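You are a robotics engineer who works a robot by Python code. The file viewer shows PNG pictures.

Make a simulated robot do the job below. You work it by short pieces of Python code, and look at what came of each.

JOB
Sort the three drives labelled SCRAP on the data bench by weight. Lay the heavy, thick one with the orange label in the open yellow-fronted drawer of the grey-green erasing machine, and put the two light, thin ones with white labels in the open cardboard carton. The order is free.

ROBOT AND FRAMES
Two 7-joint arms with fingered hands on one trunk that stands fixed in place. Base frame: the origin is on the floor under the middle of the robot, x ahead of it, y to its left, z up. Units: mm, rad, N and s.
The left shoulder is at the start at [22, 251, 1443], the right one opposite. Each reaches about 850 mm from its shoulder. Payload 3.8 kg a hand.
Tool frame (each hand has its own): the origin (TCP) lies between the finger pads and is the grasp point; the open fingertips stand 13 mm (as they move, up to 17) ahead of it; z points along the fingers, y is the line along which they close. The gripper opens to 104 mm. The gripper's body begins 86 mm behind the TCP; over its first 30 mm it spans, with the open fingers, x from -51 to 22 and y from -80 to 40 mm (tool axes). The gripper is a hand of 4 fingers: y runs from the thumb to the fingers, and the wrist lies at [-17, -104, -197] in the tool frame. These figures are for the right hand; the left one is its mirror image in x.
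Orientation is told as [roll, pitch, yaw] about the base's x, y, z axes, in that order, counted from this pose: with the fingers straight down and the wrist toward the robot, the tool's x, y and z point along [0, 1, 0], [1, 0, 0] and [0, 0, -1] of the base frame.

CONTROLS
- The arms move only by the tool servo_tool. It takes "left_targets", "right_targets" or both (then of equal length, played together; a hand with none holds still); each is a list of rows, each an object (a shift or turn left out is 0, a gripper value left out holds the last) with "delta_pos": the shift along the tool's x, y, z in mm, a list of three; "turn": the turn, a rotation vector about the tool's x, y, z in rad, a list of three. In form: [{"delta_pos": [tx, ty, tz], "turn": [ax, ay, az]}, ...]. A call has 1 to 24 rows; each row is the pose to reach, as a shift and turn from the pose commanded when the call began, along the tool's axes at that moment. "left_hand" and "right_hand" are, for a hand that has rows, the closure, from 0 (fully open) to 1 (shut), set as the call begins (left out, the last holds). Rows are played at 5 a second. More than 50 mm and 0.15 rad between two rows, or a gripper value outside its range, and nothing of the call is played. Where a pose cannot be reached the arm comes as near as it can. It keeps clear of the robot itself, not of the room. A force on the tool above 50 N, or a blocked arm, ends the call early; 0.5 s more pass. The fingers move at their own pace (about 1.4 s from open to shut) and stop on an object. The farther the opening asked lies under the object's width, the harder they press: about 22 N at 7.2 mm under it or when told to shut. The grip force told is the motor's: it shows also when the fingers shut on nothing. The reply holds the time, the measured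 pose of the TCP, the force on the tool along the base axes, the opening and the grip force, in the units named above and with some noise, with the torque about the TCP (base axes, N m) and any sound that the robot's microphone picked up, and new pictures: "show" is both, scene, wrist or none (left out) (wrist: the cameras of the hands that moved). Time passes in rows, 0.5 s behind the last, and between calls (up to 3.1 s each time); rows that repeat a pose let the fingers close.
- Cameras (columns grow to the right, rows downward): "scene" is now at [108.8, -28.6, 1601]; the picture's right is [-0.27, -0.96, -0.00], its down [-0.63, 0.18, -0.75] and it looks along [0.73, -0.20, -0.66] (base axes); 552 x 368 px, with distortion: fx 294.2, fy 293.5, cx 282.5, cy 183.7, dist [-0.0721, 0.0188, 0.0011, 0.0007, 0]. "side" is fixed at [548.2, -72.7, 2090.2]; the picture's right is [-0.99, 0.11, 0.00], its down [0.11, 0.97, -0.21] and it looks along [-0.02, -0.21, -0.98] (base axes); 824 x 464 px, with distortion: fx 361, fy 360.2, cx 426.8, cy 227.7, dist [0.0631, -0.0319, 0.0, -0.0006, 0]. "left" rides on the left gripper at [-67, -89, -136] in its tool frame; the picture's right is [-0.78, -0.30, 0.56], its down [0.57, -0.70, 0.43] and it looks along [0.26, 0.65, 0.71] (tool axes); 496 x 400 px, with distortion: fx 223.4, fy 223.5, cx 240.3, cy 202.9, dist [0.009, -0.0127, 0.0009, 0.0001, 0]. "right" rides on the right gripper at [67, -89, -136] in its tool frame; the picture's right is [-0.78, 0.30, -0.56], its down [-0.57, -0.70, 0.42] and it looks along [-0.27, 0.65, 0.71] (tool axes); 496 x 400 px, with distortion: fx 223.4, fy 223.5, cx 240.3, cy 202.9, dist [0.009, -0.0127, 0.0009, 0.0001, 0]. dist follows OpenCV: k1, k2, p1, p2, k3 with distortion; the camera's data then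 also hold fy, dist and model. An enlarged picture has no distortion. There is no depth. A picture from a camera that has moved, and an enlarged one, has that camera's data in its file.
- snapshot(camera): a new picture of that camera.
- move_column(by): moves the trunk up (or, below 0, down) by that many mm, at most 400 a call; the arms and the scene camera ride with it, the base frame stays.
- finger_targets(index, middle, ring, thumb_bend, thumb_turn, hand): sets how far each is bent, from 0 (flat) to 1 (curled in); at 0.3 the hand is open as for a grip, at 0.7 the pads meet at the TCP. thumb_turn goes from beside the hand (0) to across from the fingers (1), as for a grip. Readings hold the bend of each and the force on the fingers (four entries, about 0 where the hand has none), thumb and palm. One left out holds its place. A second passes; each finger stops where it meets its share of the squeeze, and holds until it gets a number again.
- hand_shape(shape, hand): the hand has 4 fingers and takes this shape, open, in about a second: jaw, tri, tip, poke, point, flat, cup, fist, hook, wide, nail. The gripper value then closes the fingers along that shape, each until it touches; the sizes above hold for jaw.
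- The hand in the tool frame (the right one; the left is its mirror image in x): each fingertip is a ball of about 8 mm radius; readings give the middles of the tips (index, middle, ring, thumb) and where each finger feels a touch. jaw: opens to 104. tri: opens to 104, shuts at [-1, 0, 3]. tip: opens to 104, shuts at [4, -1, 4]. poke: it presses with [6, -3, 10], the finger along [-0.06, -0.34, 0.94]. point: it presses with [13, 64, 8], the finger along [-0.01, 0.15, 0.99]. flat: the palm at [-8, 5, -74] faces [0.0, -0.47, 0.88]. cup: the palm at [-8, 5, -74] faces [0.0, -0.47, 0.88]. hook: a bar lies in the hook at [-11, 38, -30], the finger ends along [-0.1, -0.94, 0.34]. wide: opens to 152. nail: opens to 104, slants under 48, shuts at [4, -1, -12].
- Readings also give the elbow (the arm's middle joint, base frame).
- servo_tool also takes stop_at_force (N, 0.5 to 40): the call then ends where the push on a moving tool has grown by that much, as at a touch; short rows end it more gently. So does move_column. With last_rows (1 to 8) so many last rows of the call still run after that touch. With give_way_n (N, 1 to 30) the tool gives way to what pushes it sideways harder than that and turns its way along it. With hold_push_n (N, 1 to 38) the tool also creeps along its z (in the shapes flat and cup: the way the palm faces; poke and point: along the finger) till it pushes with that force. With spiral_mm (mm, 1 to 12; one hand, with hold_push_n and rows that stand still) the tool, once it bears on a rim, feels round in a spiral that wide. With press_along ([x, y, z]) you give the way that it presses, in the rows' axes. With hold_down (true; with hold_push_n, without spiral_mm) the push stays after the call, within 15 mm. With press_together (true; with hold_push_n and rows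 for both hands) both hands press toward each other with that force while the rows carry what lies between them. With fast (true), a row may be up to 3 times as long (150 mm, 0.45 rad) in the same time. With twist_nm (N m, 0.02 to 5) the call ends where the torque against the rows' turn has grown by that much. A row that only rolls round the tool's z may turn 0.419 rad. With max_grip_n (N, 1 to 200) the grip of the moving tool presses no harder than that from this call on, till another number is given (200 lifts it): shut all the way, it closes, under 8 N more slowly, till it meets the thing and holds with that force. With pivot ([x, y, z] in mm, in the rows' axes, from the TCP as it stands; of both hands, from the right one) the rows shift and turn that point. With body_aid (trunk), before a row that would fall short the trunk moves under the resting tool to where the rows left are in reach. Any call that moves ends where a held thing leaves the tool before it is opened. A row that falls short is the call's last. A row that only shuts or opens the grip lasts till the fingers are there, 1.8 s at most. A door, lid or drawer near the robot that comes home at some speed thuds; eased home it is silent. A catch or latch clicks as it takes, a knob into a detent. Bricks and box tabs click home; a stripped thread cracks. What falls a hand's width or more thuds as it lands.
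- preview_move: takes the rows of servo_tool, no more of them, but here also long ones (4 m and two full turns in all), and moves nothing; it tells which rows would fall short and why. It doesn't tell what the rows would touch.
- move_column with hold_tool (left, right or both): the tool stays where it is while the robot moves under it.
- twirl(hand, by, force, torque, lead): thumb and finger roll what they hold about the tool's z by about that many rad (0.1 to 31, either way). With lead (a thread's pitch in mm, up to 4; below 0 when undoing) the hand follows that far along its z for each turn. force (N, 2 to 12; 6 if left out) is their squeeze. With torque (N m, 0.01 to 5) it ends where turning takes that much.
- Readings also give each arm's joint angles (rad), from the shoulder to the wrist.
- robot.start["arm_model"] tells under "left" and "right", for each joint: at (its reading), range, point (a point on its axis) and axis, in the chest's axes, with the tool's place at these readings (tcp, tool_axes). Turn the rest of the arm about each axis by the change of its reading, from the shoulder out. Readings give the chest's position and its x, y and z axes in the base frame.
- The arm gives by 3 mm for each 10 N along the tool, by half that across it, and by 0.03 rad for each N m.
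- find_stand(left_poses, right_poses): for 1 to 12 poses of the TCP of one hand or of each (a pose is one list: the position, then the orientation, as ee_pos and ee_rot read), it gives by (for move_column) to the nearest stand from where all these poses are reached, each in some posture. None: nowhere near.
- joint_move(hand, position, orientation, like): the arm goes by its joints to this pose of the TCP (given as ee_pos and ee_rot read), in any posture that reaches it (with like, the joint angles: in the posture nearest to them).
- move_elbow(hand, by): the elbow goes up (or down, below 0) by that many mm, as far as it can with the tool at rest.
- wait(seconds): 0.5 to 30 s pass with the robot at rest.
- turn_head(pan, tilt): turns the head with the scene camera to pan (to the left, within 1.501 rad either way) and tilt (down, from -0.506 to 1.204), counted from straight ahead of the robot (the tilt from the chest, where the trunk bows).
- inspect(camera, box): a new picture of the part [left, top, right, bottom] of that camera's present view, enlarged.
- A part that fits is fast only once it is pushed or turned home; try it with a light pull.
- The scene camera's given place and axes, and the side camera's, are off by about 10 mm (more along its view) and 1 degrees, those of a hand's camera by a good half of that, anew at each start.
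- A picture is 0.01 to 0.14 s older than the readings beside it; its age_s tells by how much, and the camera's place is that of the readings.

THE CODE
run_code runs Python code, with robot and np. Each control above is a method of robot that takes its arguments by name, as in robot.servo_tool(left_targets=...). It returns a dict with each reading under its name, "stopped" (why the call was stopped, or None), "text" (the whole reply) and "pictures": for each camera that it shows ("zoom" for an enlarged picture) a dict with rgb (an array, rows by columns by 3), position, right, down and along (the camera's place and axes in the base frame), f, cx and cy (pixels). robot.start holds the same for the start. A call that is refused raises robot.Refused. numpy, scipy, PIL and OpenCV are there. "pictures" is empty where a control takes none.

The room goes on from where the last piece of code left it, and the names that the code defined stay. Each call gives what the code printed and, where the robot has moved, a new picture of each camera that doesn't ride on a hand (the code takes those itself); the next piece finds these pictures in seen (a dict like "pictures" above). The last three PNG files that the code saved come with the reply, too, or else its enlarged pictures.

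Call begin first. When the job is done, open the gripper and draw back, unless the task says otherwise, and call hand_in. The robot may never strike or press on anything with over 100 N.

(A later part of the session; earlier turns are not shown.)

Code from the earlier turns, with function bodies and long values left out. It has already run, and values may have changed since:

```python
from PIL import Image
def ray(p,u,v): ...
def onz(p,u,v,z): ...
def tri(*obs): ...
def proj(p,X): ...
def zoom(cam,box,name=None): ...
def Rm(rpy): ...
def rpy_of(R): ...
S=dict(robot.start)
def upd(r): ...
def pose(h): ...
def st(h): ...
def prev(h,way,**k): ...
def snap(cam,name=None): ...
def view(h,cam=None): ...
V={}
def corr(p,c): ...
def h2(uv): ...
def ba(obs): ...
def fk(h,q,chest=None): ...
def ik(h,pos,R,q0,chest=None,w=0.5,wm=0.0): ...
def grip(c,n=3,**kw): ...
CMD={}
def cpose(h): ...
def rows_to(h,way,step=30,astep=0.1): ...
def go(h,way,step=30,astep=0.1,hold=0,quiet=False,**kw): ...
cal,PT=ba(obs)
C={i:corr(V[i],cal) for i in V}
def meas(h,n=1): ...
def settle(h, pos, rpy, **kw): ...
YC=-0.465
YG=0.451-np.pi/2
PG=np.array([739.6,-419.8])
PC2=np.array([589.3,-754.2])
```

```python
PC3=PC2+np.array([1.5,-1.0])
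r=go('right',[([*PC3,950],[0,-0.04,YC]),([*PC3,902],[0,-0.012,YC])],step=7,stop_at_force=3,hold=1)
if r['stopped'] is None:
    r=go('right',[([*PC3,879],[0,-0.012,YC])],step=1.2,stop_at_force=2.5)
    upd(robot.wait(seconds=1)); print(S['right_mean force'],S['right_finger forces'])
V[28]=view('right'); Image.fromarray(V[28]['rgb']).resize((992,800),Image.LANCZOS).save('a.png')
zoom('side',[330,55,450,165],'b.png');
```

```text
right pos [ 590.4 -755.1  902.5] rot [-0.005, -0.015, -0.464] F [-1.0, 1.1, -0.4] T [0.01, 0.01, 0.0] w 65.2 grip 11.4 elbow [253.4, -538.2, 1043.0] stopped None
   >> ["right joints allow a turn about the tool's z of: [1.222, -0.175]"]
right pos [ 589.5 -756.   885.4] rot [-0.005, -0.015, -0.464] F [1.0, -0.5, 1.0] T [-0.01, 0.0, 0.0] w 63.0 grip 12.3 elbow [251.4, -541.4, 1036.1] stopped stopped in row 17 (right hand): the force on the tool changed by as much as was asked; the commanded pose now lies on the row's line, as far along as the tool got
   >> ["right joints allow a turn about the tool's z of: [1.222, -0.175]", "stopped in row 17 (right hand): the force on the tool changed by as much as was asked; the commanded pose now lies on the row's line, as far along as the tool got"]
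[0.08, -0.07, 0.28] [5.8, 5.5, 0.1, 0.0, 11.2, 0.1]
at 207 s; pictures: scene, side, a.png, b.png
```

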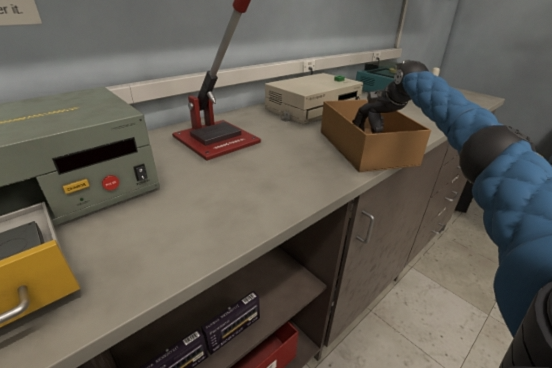

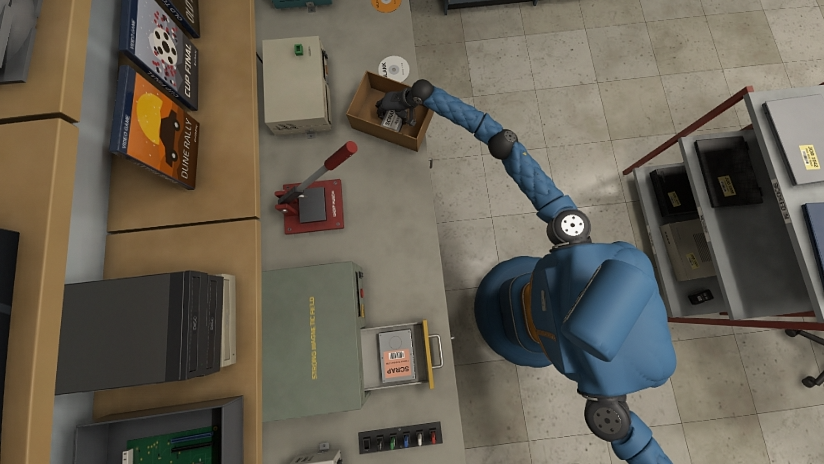

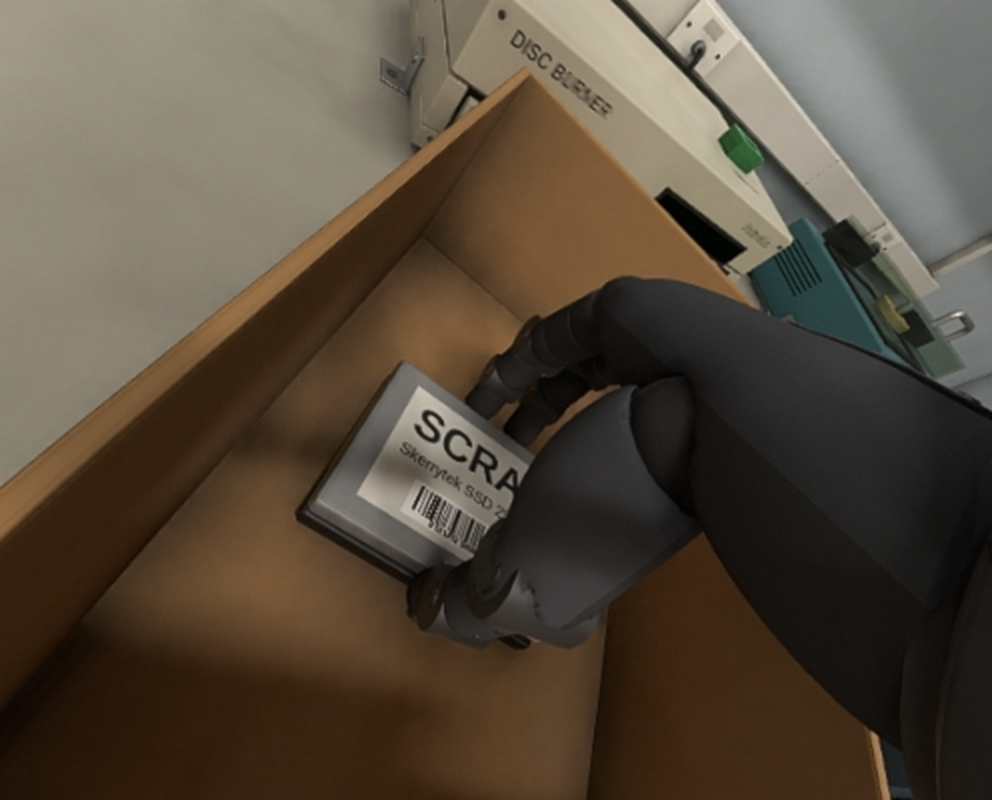

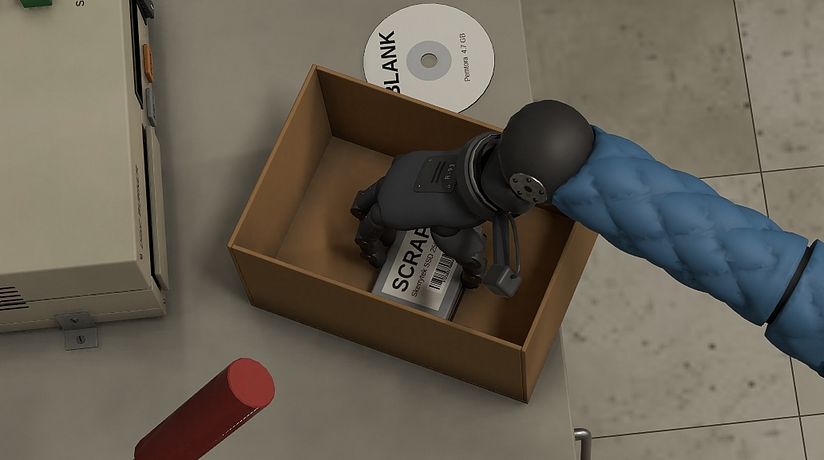

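```python
grip(0.15,n=6); st('right')
p,_=pose('right')
r=go('right',[([p[0],p[1],935],[0,-0.03,YC]),([p[0],p[1],1015],[0,-0.12,YC])],step=10,stop_at_force=4)
V[29]=view('right'); Image.fromarray(V[29]['rgb']).resize((992,800),Image.LANCZOS).save('a.png')
if r['stopped'] is None:
    go('right',[([520,-600,1040],[0,-0.1,-0.3]),([440,-420,1060],[0,0,0])],step=22,right_hand=0.0,hold=2)
upd(robot.turn_head(pan=-0.3,tilt=0.65))
upd(robot.wait(seconds=2))
zoom('side',[330,55,450,165],'b.png'); zoom('side',[335,300,475,410],'c.png'); st('right'); st('left')
```

```text
0.15 w 87.8 f 0.1 [[12.6, 52.0, 4.1], [-11.4, 52.0, 4.2], [-30.1, -7.0, -53.6], [0.0, -53.2, 3.2]] [0.0, 0.0, 0.0, 0.0, 0.1, 0.0] None
right pos [ 589.4 -756.2  885.3] rot [-0.005, -0.015, -0.464] F [-0.2, 0.0, 0.3] T [-0.01, -0.01, 0.01] w 87.8 grip 0.1 elbow [251.4, -541.4, 1036.1] stopped None
right pos [ 589.9 -754.3 1015.7] rot [0.006, -0.121, -0.467] F [0.1, 0.3, 0.1] T [0.0, -0.03, -0.02] w 87.8 grip 0.0 elbow [254.8, -533.6, 1082.5] stopped None
   >> ["right joints allow a turn about the tool's z of: [1.222, -0.175]"]
right pos [ 442.  -419.7 1061.9] rot [0.003, -0.004, -0.008] F [0.5, -0.6, 0.1] T [-0.01, -0.04, 0.0] w 96.0 grip 0.1 elbow [148.2, -569.6, 1069.7] stopped None
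   >> ["right joints allow a turn about the tool's z of: [0.524, -1.745]"]
right pos [ 442.3 -419.4 1061.5] rot [0.003, -0.004, -0.008] F [0.0, 0.0, -1.1] T [0.01, 0.0, 0.02] w 96.0 grip 0.1 elbow [148.2, -569.6, 1069.7] stopped None
left pos [329.3 400.  956.5] rot [-0.005, 0.1, -0.002] F [-0.3, 0.3, 0.7] T [0.0, 0.01, -0.01] w 103.5 grip 0.1 elbow [-34.6, 524.7, 1141.3] stopped None
at 223 s; pictures: scene, side, a.png, b.png, c.png
```

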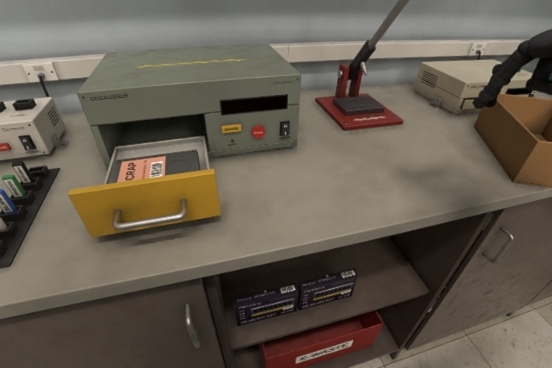

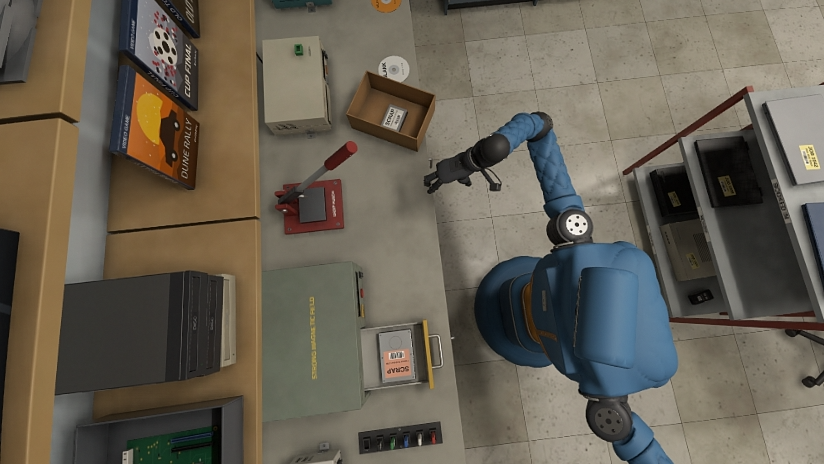

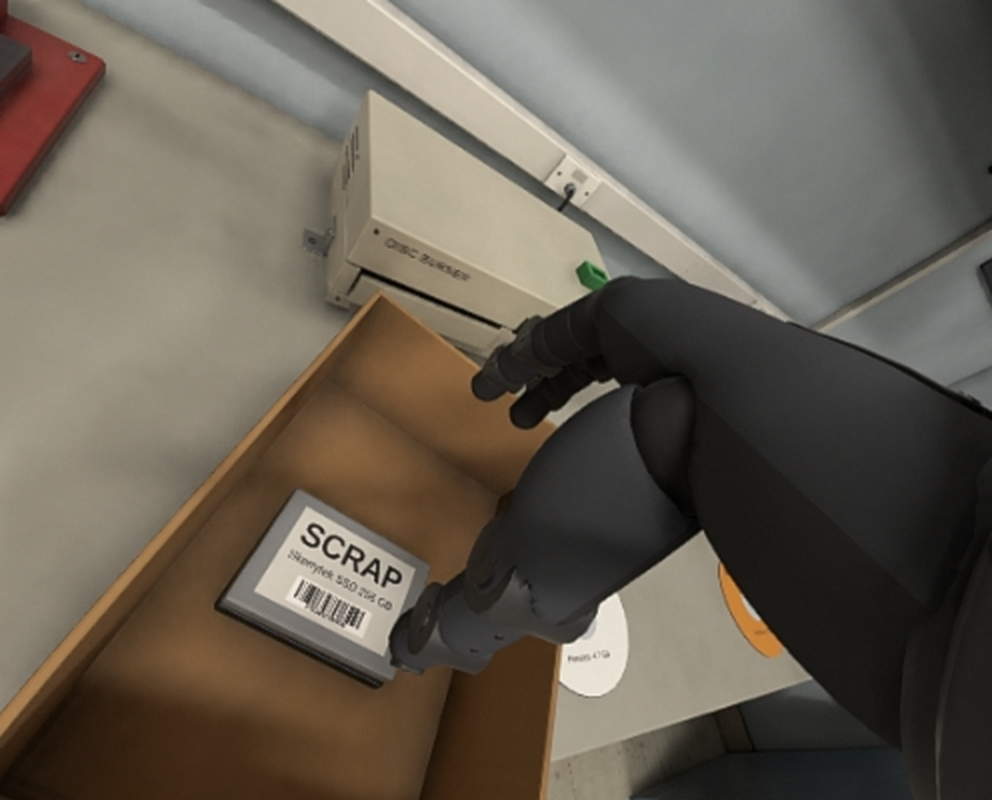

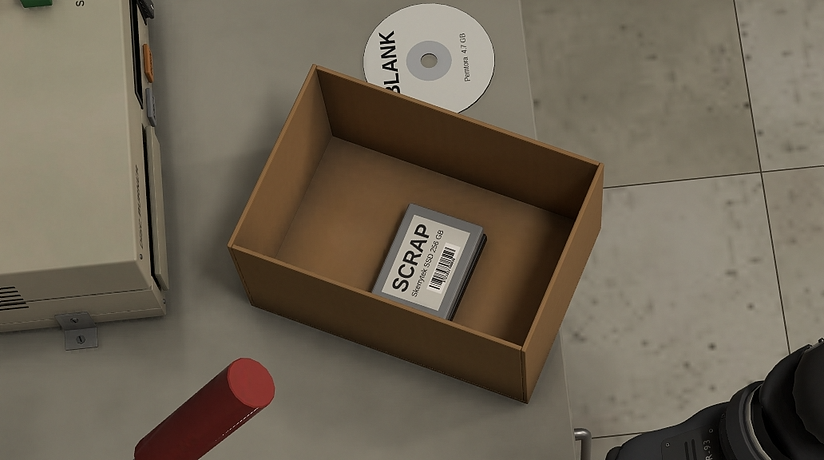

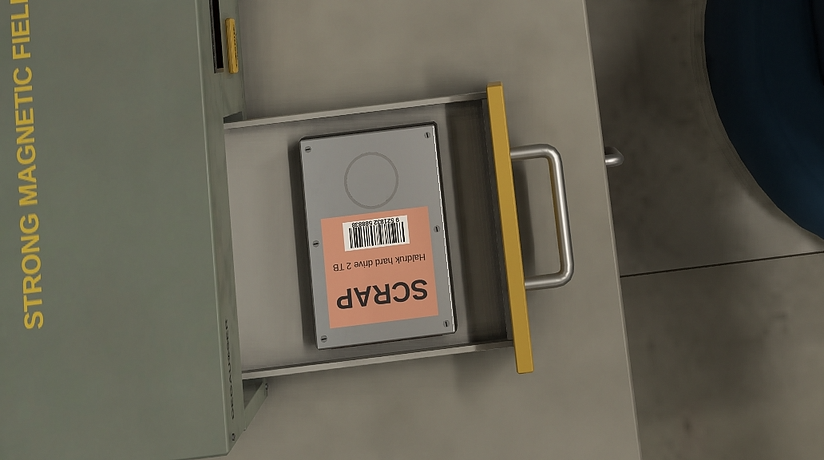

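Request:
hand_in()

```text
Handed in.
```

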